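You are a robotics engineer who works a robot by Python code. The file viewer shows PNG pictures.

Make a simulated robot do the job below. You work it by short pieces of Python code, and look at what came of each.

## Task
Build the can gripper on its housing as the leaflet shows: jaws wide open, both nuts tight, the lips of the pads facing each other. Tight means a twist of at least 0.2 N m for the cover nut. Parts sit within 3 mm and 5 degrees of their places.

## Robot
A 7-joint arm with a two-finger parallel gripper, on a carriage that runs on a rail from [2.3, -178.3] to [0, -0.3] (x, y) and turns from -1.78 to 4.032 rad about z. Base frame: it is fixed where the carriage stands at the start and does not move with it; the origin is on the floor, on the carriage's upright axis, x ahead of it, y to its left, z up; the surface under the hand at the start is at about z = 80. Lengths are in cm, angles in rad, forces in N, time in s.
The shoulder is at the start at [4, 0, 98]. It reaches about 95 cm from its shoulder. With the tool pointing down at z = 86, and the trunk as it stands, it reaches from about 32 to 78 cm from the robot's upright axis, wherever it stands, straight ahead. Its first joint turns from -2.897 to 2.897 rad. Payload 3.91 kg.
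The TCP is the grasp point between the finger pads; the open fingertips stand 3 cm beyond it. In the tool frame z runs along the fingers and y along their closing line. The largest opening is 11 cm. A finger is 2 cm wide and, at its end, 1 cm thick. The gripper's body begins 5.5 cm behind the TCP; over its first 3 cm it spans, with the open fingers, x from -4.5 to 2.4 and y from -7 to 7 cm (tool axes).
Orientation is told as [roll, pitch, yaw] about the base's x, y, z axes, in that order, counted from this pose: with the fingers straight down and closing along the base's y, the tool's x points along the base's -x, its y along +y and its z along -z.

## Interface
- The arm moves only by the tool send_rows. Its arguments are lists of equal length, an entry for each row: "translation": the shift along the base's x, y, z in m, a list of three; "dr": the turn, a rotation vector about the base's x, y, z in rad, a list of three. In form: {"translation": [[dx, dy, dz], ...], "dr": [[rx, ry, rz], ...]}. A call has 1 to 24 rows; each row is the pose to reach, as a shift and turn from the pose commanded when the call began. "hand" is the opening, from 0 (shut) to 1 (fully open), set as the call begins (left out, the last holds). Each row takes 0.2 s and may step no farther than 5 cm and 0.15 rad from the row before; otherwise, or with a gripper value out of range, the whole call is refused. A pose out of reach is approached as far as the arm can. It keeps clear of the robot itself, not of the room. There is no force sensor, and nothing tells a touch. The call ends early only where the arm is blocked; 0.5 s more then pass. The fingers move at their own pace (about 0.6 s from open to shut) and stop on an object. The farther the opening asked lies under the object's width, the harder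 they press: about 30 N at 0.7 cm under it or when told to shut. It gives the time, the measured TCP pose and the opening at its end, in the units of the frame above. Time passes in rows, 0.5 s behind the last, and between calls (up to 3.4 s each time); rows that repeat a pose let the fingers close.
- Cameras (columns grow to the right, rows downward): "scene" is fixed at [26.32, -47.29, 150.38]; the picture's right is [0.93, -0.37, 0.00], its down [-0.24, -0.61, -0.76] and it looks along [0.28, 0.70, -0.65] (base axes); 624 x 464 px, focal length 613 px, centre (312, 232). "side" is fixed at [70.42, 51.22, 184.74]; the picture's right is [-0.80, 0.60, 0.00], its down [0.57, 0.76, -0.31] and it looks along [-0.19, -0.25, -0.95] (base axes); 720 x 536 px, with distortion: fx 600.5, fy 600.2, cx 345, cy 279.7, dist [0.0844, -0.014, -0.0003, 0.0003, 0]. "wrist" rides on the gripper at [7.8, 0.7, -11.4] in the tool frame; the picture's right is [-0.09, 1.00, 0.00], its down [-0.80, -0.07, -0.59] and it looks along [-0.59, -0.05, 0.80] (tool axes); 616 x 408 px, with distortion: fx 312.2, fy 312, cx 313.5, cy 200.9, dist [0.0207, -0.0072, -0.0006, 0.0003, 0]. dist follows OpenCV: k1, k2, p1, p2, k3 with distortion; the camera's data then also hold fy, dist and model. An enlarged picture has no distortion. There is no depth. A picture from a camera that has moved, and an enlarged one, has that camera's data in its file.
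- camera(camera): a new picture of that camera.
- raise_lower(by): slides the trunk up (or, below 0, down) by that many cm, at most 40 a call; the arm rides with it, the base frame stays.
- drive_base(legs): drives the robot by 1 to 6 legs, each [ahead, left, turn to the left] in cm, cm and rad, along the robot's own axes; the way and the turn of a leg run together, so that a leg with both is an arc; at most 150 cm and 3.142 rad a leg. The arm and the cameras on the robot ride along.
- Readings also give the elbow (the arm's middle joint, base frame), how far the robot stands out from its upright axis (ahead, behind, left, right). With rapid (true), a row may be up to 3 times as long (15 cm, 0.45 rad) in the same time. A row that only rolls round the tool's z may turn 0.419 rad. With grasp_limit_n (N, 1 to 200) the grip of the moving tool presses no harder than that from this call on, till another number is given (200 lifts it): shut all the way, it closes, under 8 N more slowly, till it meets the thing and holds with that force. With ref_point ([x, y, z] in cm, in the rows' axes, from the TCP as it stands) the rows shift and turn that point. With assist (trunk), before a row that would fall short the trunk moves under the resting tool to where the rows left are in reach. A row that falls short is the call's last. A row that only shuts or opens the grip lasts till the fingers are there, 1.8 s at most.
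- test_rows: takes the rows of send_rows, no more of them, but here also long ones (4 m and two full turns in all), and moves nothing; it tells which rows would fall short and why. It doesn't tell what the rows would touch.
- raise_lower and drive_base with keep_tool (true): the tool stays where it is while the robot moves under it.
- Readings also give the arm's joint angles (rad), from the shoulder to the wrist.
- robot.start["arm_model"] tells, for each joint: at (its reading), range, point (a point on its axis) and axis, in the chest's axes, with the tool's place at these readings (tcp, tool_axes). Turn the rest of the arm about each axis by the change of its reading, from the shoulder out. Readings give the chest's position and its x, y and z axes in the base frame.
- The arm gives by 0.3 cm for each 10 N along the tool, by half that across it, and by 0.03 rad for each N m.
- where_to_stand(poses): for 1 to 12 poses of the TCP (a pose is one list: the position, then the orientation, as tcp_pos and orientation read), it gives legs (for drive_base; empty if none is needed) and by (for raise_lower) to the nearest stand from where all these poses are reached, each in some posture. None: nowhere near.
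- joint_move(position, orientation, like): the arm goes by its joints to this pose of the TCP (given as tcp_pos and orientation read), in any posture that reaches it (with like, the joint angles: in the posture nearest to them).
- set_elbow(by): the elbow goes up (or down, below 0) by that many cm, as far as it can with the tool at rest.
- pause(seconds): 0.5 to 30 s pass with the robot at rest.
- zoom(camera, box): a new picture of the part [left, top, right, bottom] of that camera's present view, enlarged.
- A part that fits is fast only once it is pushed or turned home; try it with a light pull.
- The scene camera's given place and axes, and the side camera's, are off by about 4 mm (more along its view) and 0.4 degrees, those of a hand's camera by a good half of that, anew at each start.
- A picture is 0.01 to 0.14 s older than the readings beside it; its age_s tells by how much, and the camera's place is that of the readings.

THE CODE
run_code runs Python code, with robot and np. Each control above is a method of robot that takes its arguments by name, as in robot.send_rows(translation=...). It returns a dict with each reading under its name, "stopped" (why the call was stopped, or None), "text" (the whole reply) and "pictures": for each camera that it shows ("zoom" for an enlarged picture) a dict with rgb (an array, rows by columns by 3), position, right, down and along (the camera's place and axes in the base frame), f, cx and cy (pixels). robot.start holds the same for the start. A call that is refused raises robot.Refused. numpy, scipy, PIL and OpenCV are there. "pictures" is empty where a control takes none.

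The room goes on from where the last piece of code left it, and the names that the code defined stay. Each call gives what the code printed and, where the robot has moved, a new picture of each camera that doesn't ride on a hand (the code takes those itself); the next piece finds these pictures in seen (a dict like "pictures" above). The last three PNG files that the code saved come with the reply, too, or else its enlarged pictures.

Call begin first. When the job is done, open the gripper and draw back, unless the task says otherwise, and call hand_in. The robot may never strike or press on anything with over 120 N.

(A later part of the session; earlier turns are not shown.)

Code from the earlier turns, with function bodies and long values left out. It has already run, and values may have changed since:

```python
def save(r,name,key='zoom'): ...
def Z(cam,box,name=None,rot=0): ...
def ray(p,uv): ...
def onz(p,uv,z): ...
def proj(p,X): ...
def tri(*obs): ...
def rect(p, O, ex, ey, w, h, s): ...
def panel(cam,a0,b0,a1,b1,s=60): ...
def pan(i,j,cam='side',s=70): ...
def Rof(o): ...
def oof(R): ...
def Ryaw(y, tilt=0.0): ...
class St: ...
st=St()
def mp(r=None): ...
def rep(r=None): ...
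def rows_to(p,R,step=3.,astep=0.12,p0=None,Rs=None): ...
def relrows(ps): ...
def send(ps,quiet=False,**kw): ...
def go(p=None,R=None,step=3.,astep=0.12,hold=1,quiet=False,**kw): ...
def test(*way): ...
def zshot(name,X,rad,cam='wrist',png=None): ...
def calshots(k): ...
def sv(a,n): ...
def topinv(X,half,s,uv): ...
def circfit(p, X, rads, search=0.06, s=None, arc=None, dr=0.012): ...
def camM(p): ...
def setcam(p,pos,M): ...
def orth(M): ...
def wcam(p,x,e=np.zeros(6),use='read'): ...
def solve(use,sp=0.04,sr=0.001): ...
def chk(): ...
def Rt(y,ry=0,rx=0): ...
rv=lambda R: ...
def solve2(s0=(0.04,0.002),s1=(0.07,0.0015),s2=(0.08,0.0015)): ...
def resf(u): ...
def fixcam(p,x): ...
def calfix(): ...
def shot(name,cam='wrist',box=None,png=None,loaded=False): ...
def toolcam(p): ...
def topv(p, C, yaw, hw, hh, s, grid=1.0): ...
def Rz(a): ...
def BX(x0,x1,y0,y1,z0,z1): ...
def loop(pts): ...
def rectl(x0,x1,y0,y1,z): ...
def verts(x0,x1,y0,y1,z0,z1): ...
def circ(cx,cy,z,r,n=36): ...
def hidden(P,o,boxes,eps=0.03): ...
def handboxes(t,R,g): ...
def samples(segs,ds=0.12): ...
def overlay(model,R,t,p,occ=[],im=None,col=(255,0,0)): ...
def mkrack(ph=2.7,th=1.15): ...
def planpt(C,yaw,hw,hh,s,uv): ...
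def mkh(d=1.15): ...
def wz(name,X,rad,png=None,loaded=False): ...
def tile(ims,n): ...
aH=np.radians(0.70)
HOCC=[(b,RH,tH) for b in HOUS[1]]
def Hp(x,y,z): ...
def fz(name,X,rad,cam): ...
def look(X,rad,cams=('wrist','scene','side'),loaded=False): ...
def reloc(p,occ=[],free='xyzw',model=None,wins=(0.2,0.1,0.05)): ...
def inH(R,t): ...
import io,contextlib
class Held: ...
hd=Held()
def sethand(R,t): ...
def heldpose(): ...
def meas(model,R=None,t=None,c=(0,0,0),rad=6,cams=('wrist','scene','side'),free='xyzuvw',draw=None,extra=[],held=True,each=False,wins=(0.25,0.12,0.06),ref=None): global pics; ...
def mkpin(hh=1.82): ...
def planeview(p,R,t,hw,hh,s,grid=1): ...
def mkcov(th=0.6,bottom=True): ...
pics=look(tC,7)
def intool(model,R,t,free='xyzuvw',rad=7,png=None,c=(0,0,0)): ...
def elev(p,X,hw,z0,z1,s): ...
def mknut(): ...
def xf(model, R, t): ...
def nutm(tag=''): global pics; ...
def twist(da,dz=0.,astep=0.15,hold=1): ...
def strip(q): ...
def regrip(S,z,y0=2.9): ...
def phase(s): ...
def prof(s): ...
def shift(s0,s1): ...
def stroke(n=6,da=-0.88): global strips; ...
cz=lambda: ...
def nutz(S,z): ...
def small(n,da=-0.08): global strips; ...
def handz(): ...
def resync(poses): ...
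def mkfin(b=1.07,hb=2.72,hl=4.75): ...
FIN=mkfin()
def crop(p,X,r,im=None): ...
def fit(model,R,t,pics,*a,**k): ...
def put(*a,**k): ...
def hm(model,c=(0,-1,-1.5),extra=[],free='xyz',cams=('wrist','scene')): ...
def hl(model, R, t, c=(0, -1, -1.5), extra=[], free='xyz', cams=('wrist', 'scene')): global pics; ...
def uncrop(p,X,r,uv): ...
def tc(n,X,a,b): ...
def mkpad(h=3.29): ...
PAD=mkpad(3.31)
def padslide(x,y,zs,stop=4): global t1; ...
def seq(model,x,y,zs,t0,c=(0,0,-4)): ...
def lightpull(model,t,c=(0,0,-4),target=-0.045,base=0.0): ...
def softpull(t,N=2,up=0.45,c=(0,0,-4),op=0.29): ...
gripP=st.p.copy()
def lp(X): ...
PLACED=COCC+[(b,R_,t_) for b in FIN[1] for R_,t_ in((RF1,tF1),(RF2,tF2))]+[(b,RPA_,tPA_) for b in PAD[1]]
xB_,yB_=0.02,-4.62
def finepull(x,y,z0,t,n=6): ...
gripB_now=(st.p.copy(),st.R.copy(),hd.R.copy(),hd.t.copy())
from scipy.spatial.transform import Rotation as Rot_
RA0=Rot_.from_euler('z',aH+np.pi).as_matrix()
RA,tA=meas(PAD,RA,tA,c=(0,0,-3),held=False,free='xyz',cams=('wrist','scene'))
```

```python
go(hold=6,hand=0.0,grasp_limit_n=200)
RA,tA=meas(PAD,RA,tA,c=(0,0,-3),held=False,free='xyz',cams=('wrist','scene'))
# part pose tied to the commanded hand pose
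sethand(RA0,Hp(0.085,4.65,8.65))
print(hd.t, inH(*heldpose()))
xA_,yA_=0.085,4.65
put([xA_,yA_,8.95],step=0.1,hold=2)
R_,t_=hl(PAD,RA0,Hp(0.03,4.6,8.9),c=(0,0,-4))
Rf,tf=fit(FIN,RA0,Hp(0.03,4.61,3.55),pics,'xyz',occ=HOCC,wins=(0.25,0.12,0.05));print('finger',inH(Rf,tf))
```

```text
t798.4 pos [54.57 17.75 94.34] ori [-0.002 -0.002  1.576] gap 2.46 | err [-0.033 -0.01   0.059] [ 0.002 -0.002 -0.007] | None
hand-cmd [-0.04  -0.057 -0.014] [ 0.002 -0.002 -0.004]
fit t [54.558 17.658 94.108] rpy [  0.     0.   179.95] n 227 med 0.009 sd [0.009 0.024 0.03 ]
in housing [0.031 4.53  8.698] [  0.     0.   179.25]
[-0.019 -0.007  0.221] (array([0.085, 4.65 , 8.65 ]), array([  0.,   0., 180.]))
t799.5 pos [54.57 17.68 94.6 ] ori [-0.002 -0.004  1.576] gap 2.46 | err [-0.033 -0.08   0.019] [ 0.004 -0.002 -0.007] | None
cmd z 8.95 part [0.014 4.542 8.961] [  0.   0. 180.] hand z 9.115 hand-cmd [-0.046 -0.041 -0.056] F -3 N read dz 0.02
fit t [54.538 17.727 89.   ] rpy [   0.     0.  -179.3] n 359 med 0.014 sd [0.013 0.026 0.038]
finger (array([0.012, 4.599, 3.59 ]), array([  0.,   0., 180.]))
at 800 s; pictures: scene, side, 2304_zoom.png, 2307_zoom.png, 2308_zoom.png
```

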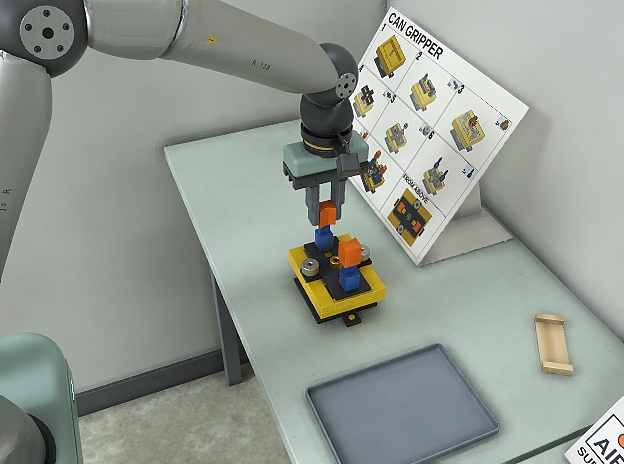

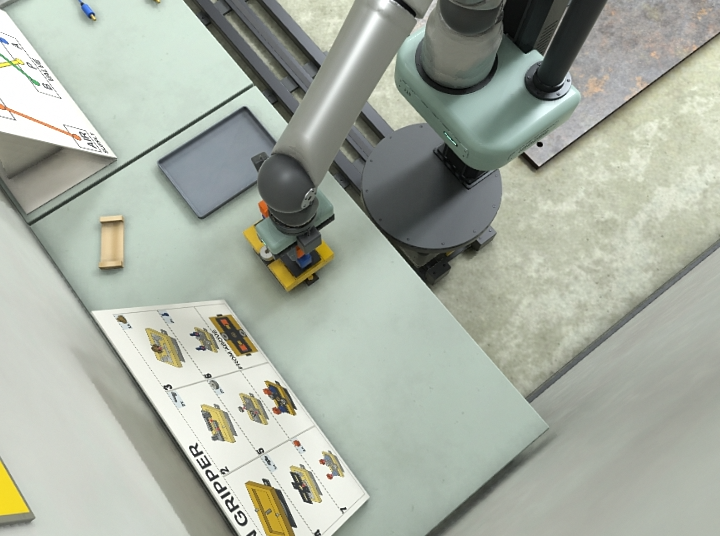

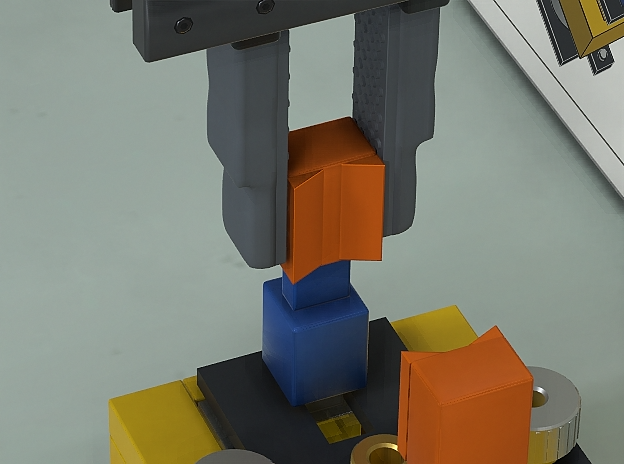

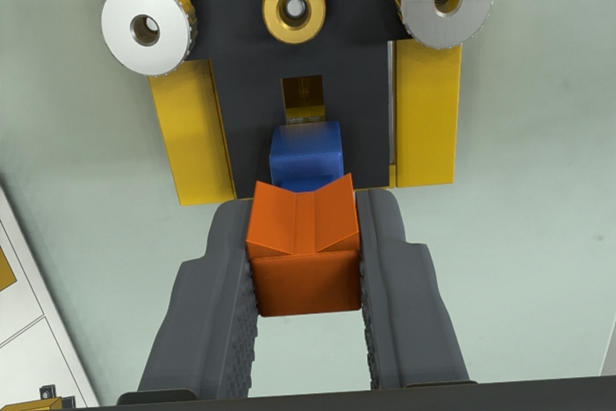

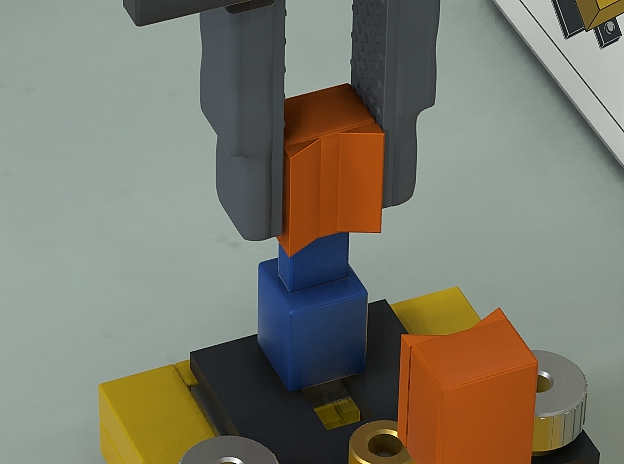

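```python
for z in (9.8,12.3):
    put([xA_,yA_+0.02,z],step=0.2,hold=2,quiet=True)
    R_,t_=hl(PAD,RA0,Hp(0.03,4.6,z),c=(0,0,-4))
    Rf,tf=fit(FIN,RA0,Hp(0.03,4.61,3.55),pics,'xyz',occ=HOCC,wins=(0.25,0.12,0.05));print('finger',inH(Rf,tf))
    if inH(Rf,tf)[0][2]>3.75: break
```

```text
cmd z 9.80 part [0.04  4.585 9.893] [  0.   0. 180.] hand z 10.073 hand-cmd [-0.03  -0.037  0.052] F 1 N read dz 0.10
fit t [54.529 17.698 89.022] rpy [   0.     0.  -179.3] n 381 med 0.013 sd [0.01  0.028 0.034]
finger (array([0.003, 4.571, 3.612]), array([  0.,   0., 180.]))
cmd z 12.30 part [ 0.033  4.544 12.373] [  0.   0. 180.] hand z 12.552 hand-cmd [-0.041 -0.085  0.03 ] F 0 N read dz 0.10
fit t [54.547 17.721 89.002] rpy [   0.     0.  -179.3] n 488 med 0.011 sd [0.009 0.023 0.029]
finger (array([0.021, 4.593, 3.592]), array([  0.,   0., 180.]))
at 804 s; pictures: scene, side, 2313_zoom.png, 2316_zoom.png, 2317_zoom.png
```

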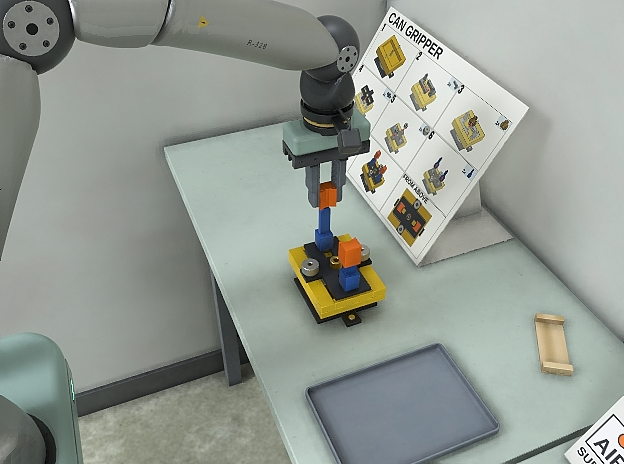

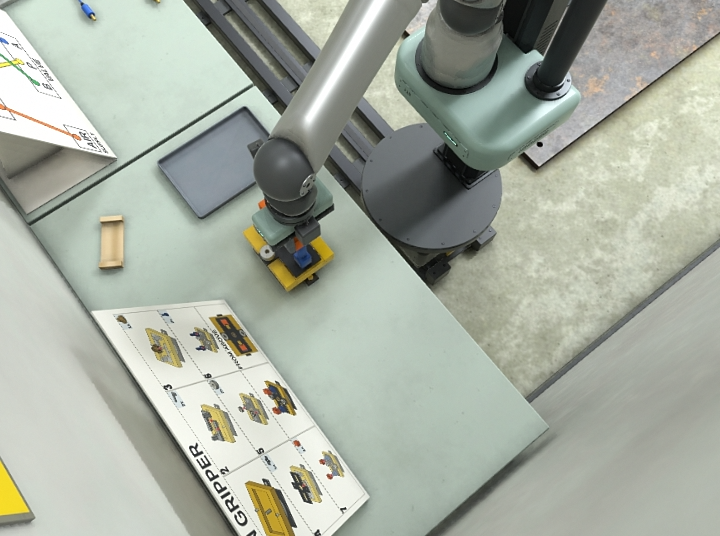

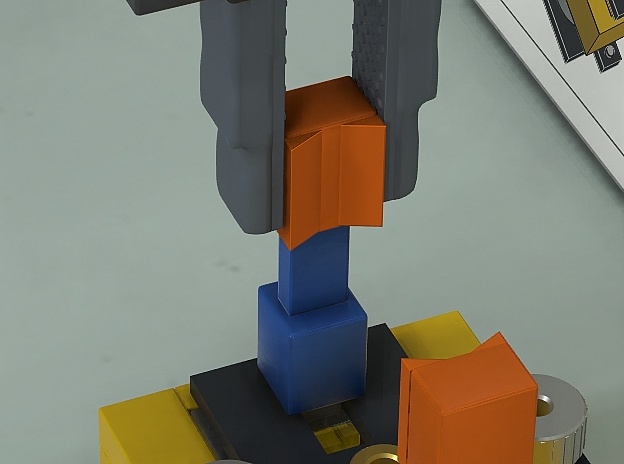

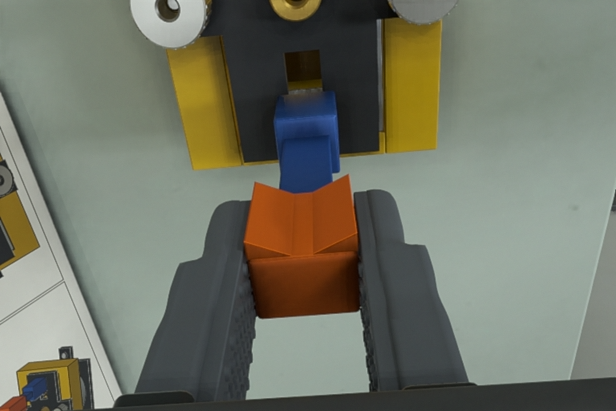

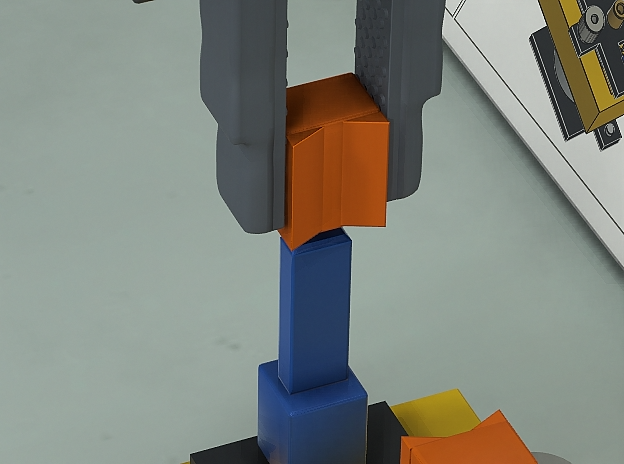

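```python
yA_=4.68
z=padslide(xA_,yA_,(11.2,9.0),stop=5)
print(z)
if z is None:
    t=seq(PAD,xA_,yA_,(8.5,7.95,8.5),Hp(0.03,4.6,8.65))
```

```text
cmd z 11.20 part [ 0.05   4.55  11.283] [  0.   0. 180.] hand z 11.475 hand-cmd [-0.027 -0.094  0.053] F 1 N read dz 0.05
cmd z 9.00 part [0.029 4.54  9.139] [  0.   0. 180.] hand z 9.289 hand-cmd [-0.032 -0.065  0.067] F 2 N read dz 0.11
None
cmd z 8.50 part [-0.009  4.544  8.688] [  0.   0. 180.] hand z 8.829 hand-cmd [-0.068 -0.058  0.108] F 3 N read dz 0.16
cmd z 7.95 part [0.006 4.54  8.68 ] [  0.   0. 180.] hand z 8.830 hand-cmd [-0.058 -0.071  0.659] F 21 N read dz 0.69
cmd z 8.50 part [0.003 4.561 8.692] [  0.   0. 180.] hand z 8.843 hand-cmd [-0.054 -0.046  0.121] F 3 N read dz 0.16
at 813 s; pictures: scene, side, 2334_zoom.png, 2337_zoom.png, 2338_zoom.png
```

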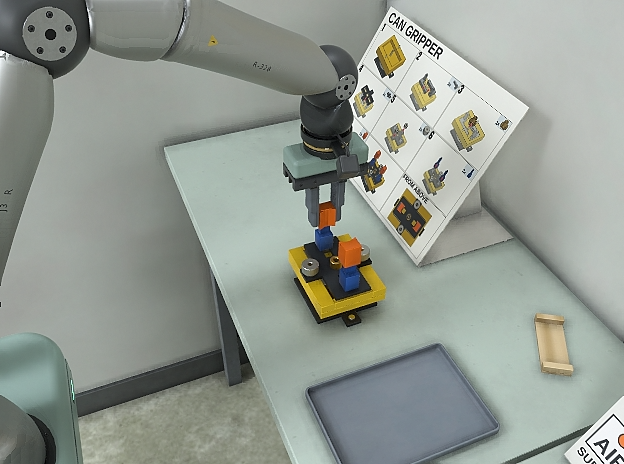

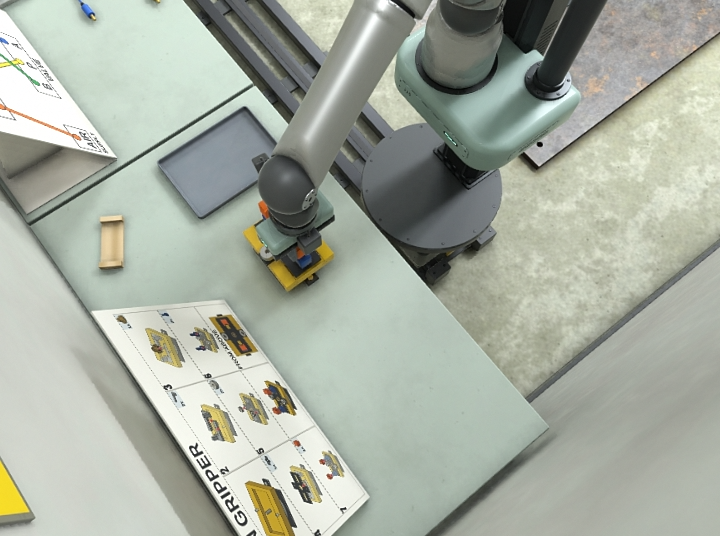

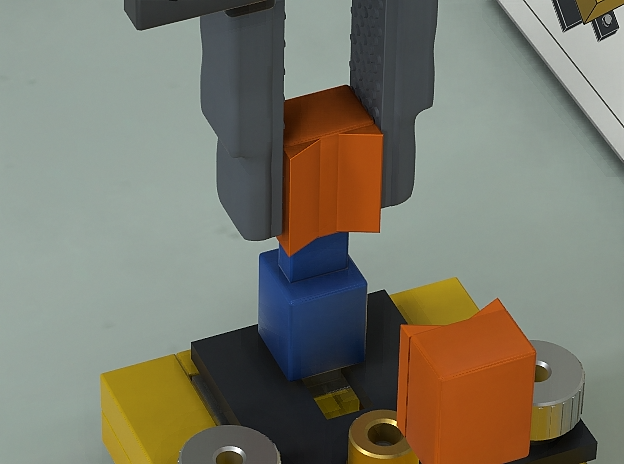

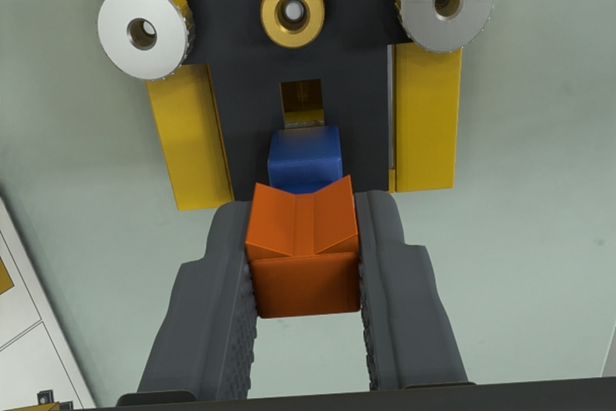

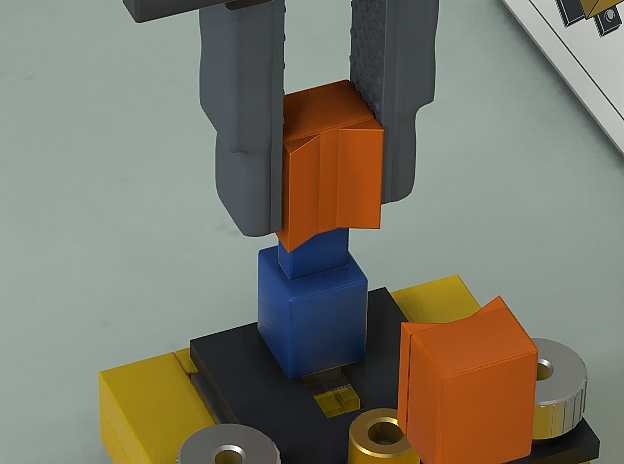

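```python
put([xA_,yA_,8.6],step=0.1,hold=1,quiet=True)
go(hold=5,hand=0.29)
go(st.p+np.array([0,0,7.]),step=0.8)
go([54.6,16.5,104.],step=1.0,hold=5,hand=1.0)
RB0=Rot_.from_euler('z',aH).as_matrix()
pics=look(Hp(0,0,4),10,('wrist','scene','side'))
with contextlib.redirect_stdout(io.StringIO()):
    oc=[(b,RA0,Hp(0.03,4.6,8.65)) for b in PAD[1]]+[(b,RB0,Hp(0,-4.6,8.65)) for b in PAD[1]]+PLACED
    pics=[reloc(p,oc) if p['cam']=='wrist' else p for p in pics]
for nm,m,R,t,fr in (('padA',PAD,RA0,Hp(0.03,4.6,8.65),'xyzuvw'),('padB',PAD,RB0,Hp(0,-4.6,8.65),'xyzuvw'),('fin1',FIN,RA0,Hp(0.03,4.6,3.55),'xyzw'),('fin2',FIN,RB0,Hp(0,-4.6,3.55),'xyzw')):
    try:
        with contextlib.redirect_stdout(io.StringIO()):
            R1,t1=fit(m,R,t,pics,fr,occ=HOCC+oc,wins=(0.25,0.12,0.06))
        print(nm,*inH(R1,t1))
    except Exception as e: print(nm,e)
```

```text
t815.5 pos [54.58 17.58 94.3 ] ori [-0.001 -0.002  1.576] gap 3.18 | err [-0.023 -0.21   0.069] [ 0.002 -0.001 -0.007] | None
t817.7 pos [ 54.69  17.68 101.2 ] ori [-0.001 -0.002  1.576] gap 3.18 | err [ 0.087 -0.11  -0.031] [ 0.002 -0.001 -0.007] | None
t819.6 pos [ 54.49  16.41 104.03] ori [-0.001 -0.002  1.576] gap 10.99 | err [-0.11 -0.09  0.03] [ 0.002 -0.001 -0.007] | None
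padA [0.012 4.58  8.62 ] [  -0.527    0.402 -179.658]
padB [-0.255 -5.033  9.036] [ 1.497 -0.778  0.045]
fin1 [0.002 4.581 3.605] [  0.      0.    179.797]
fin2 [-0.611 -5.769  4.877] [ 0.     0.    -1.077]
at 820 s; pictures: scene, side, 2345_zoom.png, 2346_zoom.png, 2347_zoom.png
```

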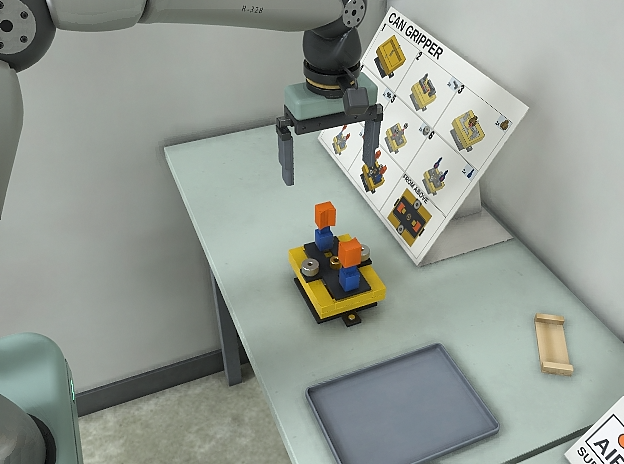

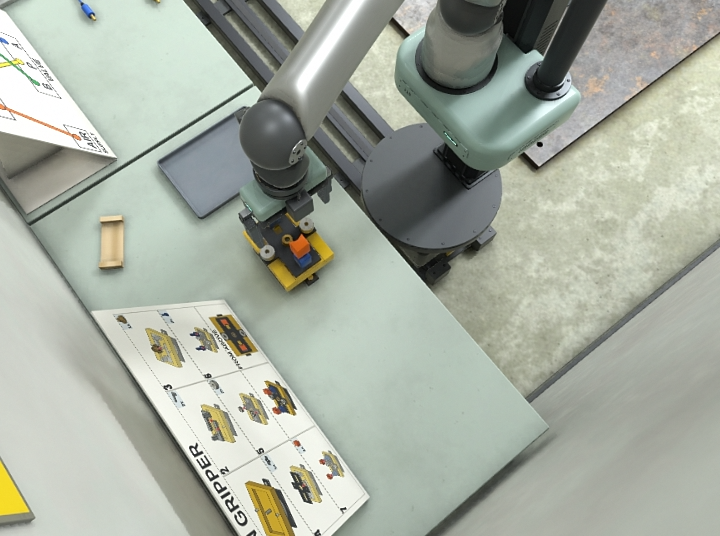

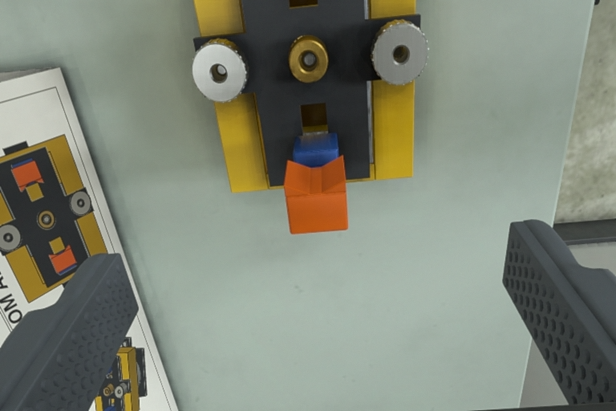

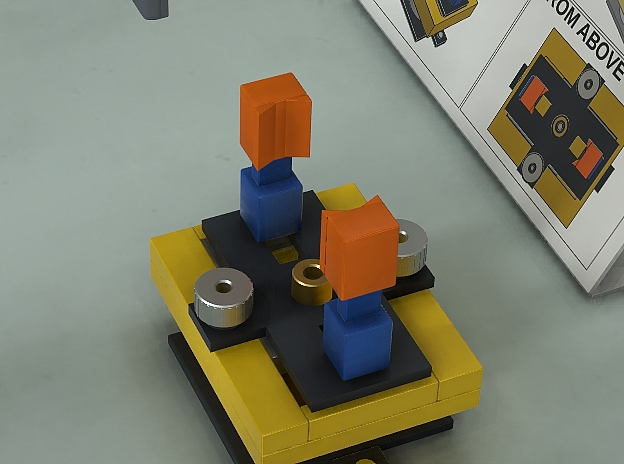

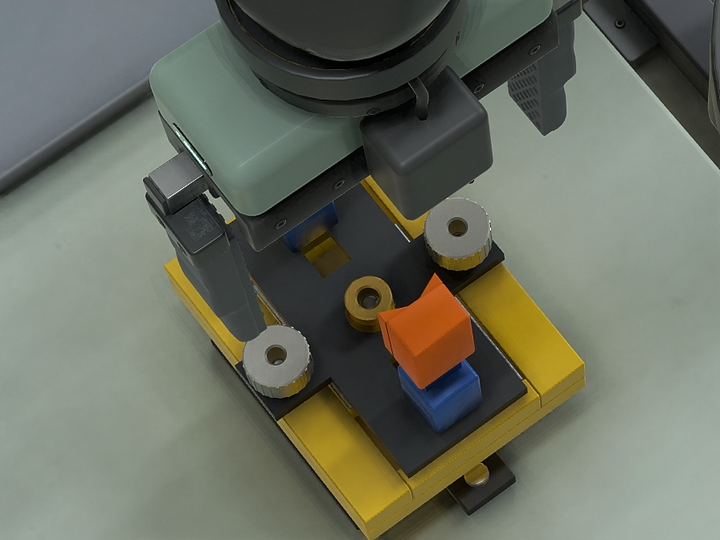

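```python
go([54.6,2.0,106.],step=2.0,hold=3)
pics=look(Hp(0,0,4),10,('wrist','scene','side'))
with contextlib.redirect_stdout(io.StringIO()):
    pics=[reloc(p,oc) if p['cam']=='wrist' else p for p in pics]
res={}
for nm,m,R,t,fr in (('padA',PAD,RA0,Hp(0.03,4.6,8.65),'xyzuvw'),('padB',PAD,RB0,Hp(0,-4.6,8.65),'xyzuvw'),('fin1',FIN,RA0,Hp(0.03,4.6,3.55),'xyzw'),('fin2',FIN,RB0,Hp(0,-4.6,3.55),'xyzw')):
    try:
        with contextlib.redirect_stdout(io.StringIO()):
            R1,t1=fit(m,R,t,pics,fr,occ=HOCC+oc,wins=(0.25,0.12,0.06))
        print(nm,*inH(R1,t1)); res[nm]=(R1,t1)
    except Exception as e: print(nm,e)
```

```text
t821.9 pos [ 54.75   1.96 106.16] ori [-0.001 -0.002  1.576] gap 10.99 | err [ 0.15 -0.04  0.16] [ 0.002 -0.001 -0.007] | None
padA [0.011 4.583 8.61 ] [  -0.559    0.328 -179.462]
padB [-0.003 -4.598  8.613] [0.075 0.171 0.572]
fin1 [0.006 4.58  3.582] [   0.      0.   -179.97]
fin2 [-0.024 -4.659  3.602] [0.    0.    1.561]
at 822 s; pictures: scene, side, 2351_zoom.png, 2352_zoom.png, 2353_zoom.png
```

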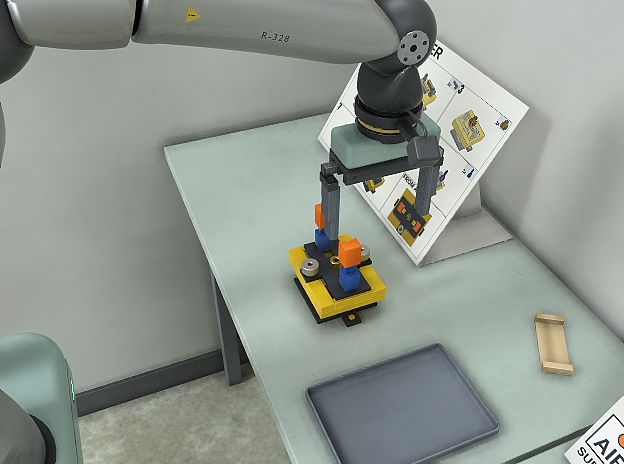

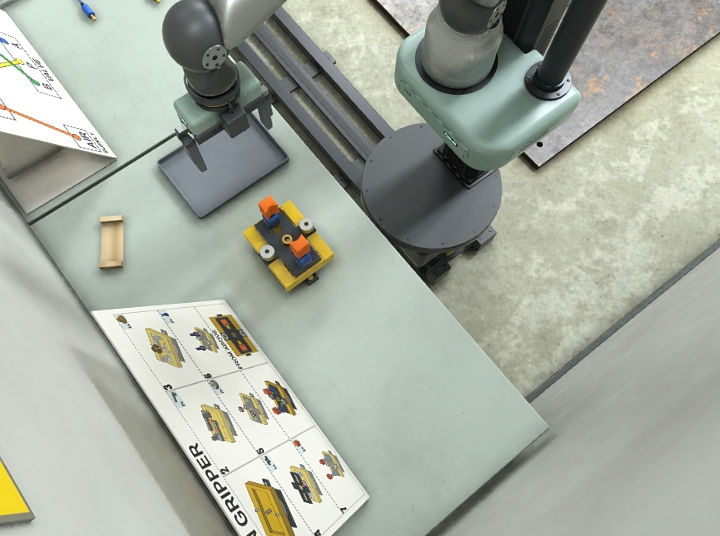

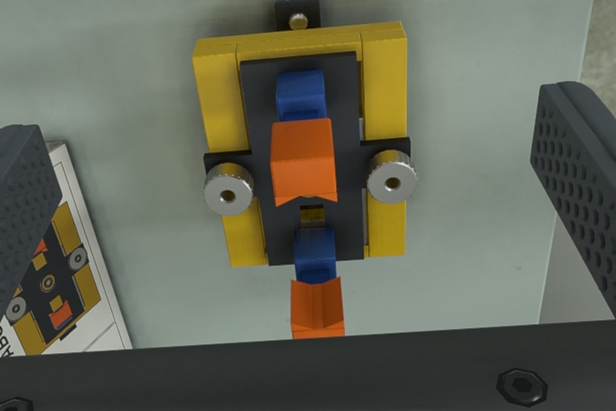

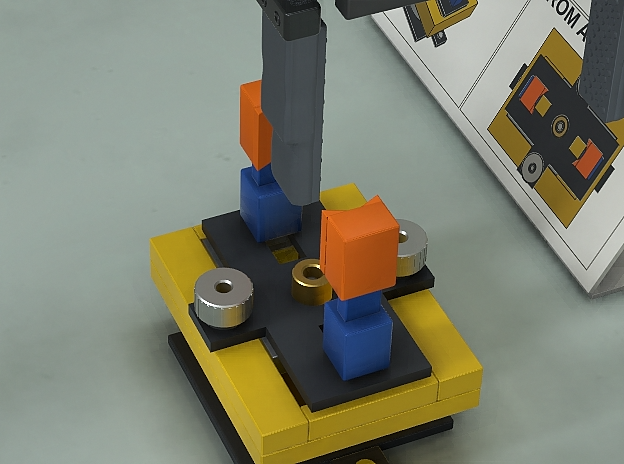

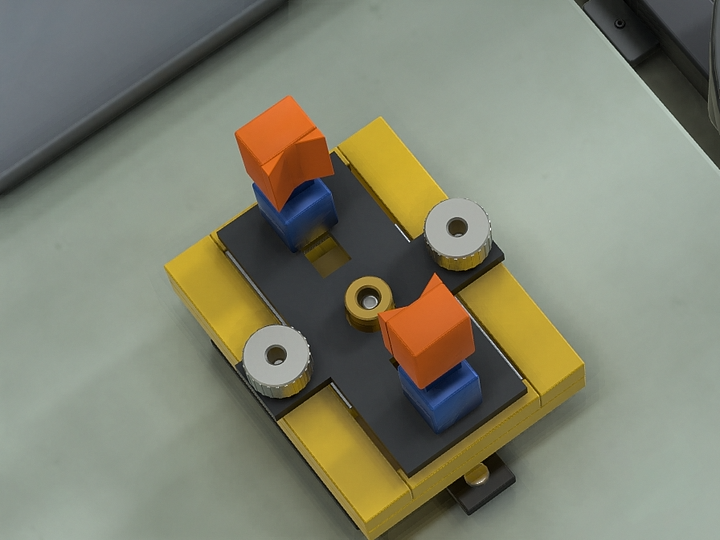

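```python
go([54.6,2.0,110.],step=2.0,hold=0,quiet=True)
go([42.,-8.0,112.],step=3.0,hold=2)
robot.pause(seconds=3)
from PIL import Image
z1=robot.zoom(camera='scene',box=[310,0,535,270])['pictures']['zoom']['rgb']
z2=robot.zoom(camera='scene',box=[260,185,420,335])['pictures']['zoom']['rgb']
sc=robot.camera(camera='scene')['pictures']['scene']['rgb']; sd=robot.camera(camera='side')['pictures']['side']['rgb']
s0=robot.start['pictures']
a=np.hstack([s0['scene']['rgb'],sc]); b=np.hstack([s0['side']['rgb'],sd])
W=max(a.shape[1],b.shape[1]); a=np.pad(a,((0,0),(0,W-a.shape[1]),(0,0)))
Image.fromarray(np.vstack([a,b]).astype(np.uint8)).save('cmp.png')
Image.fromarray(z1).save('leaf.png'); Image.fromarray(z2).save('fin.png')
```

```text
t824.5 pos [ 42.03  -8.12 111.96] ori [-0.002 -0.002  1.576] gap 10.99 | err [ 0.03 -0.12 -0.04] [ 0.002 -0.002 -0.007] | None
at 827 s; pictures: scene, side, cmp.png, leaf.png, fin.png
```

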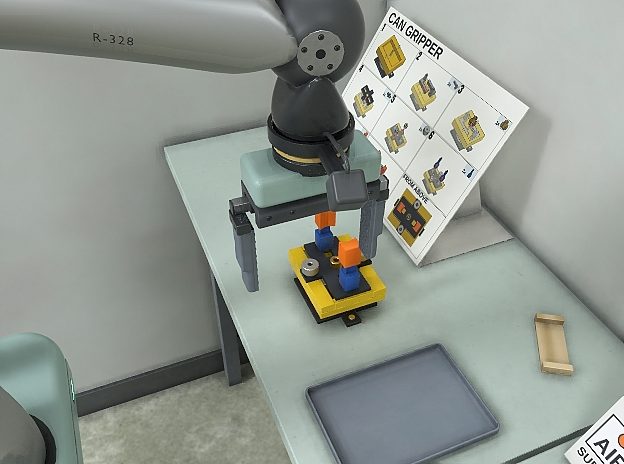

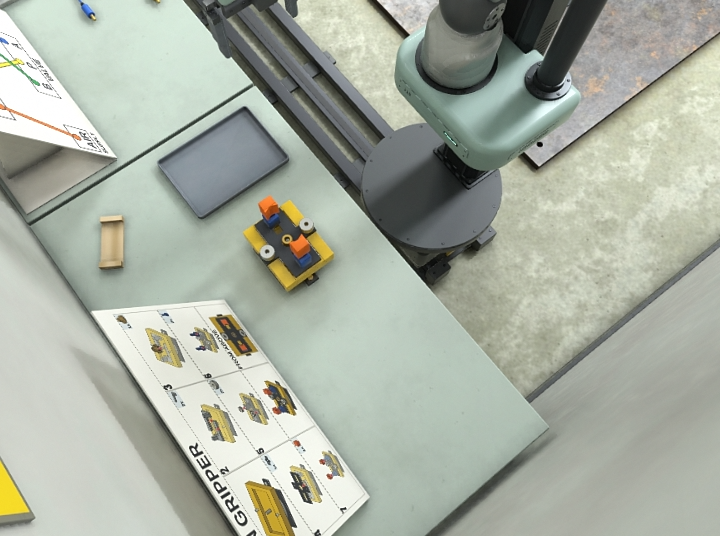

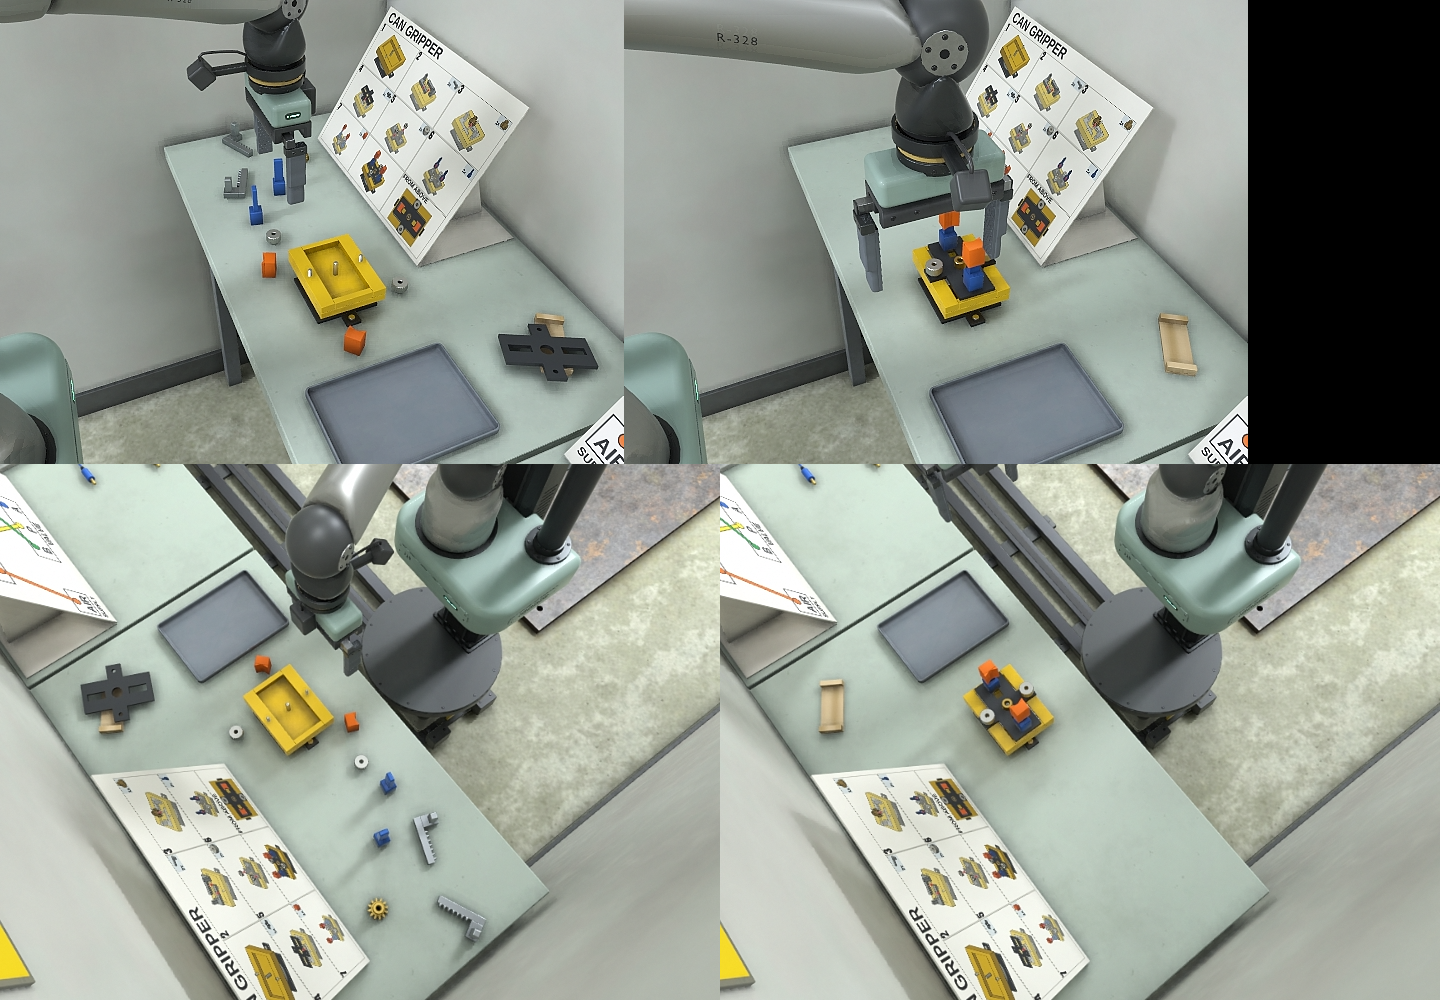

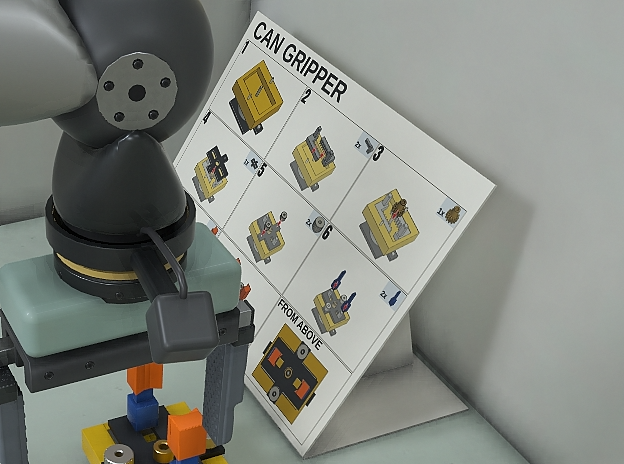

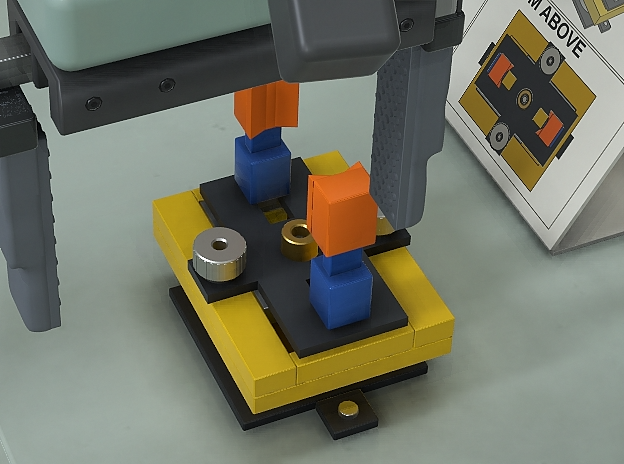

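Request:
hand_in()

```text
Handed in.
```

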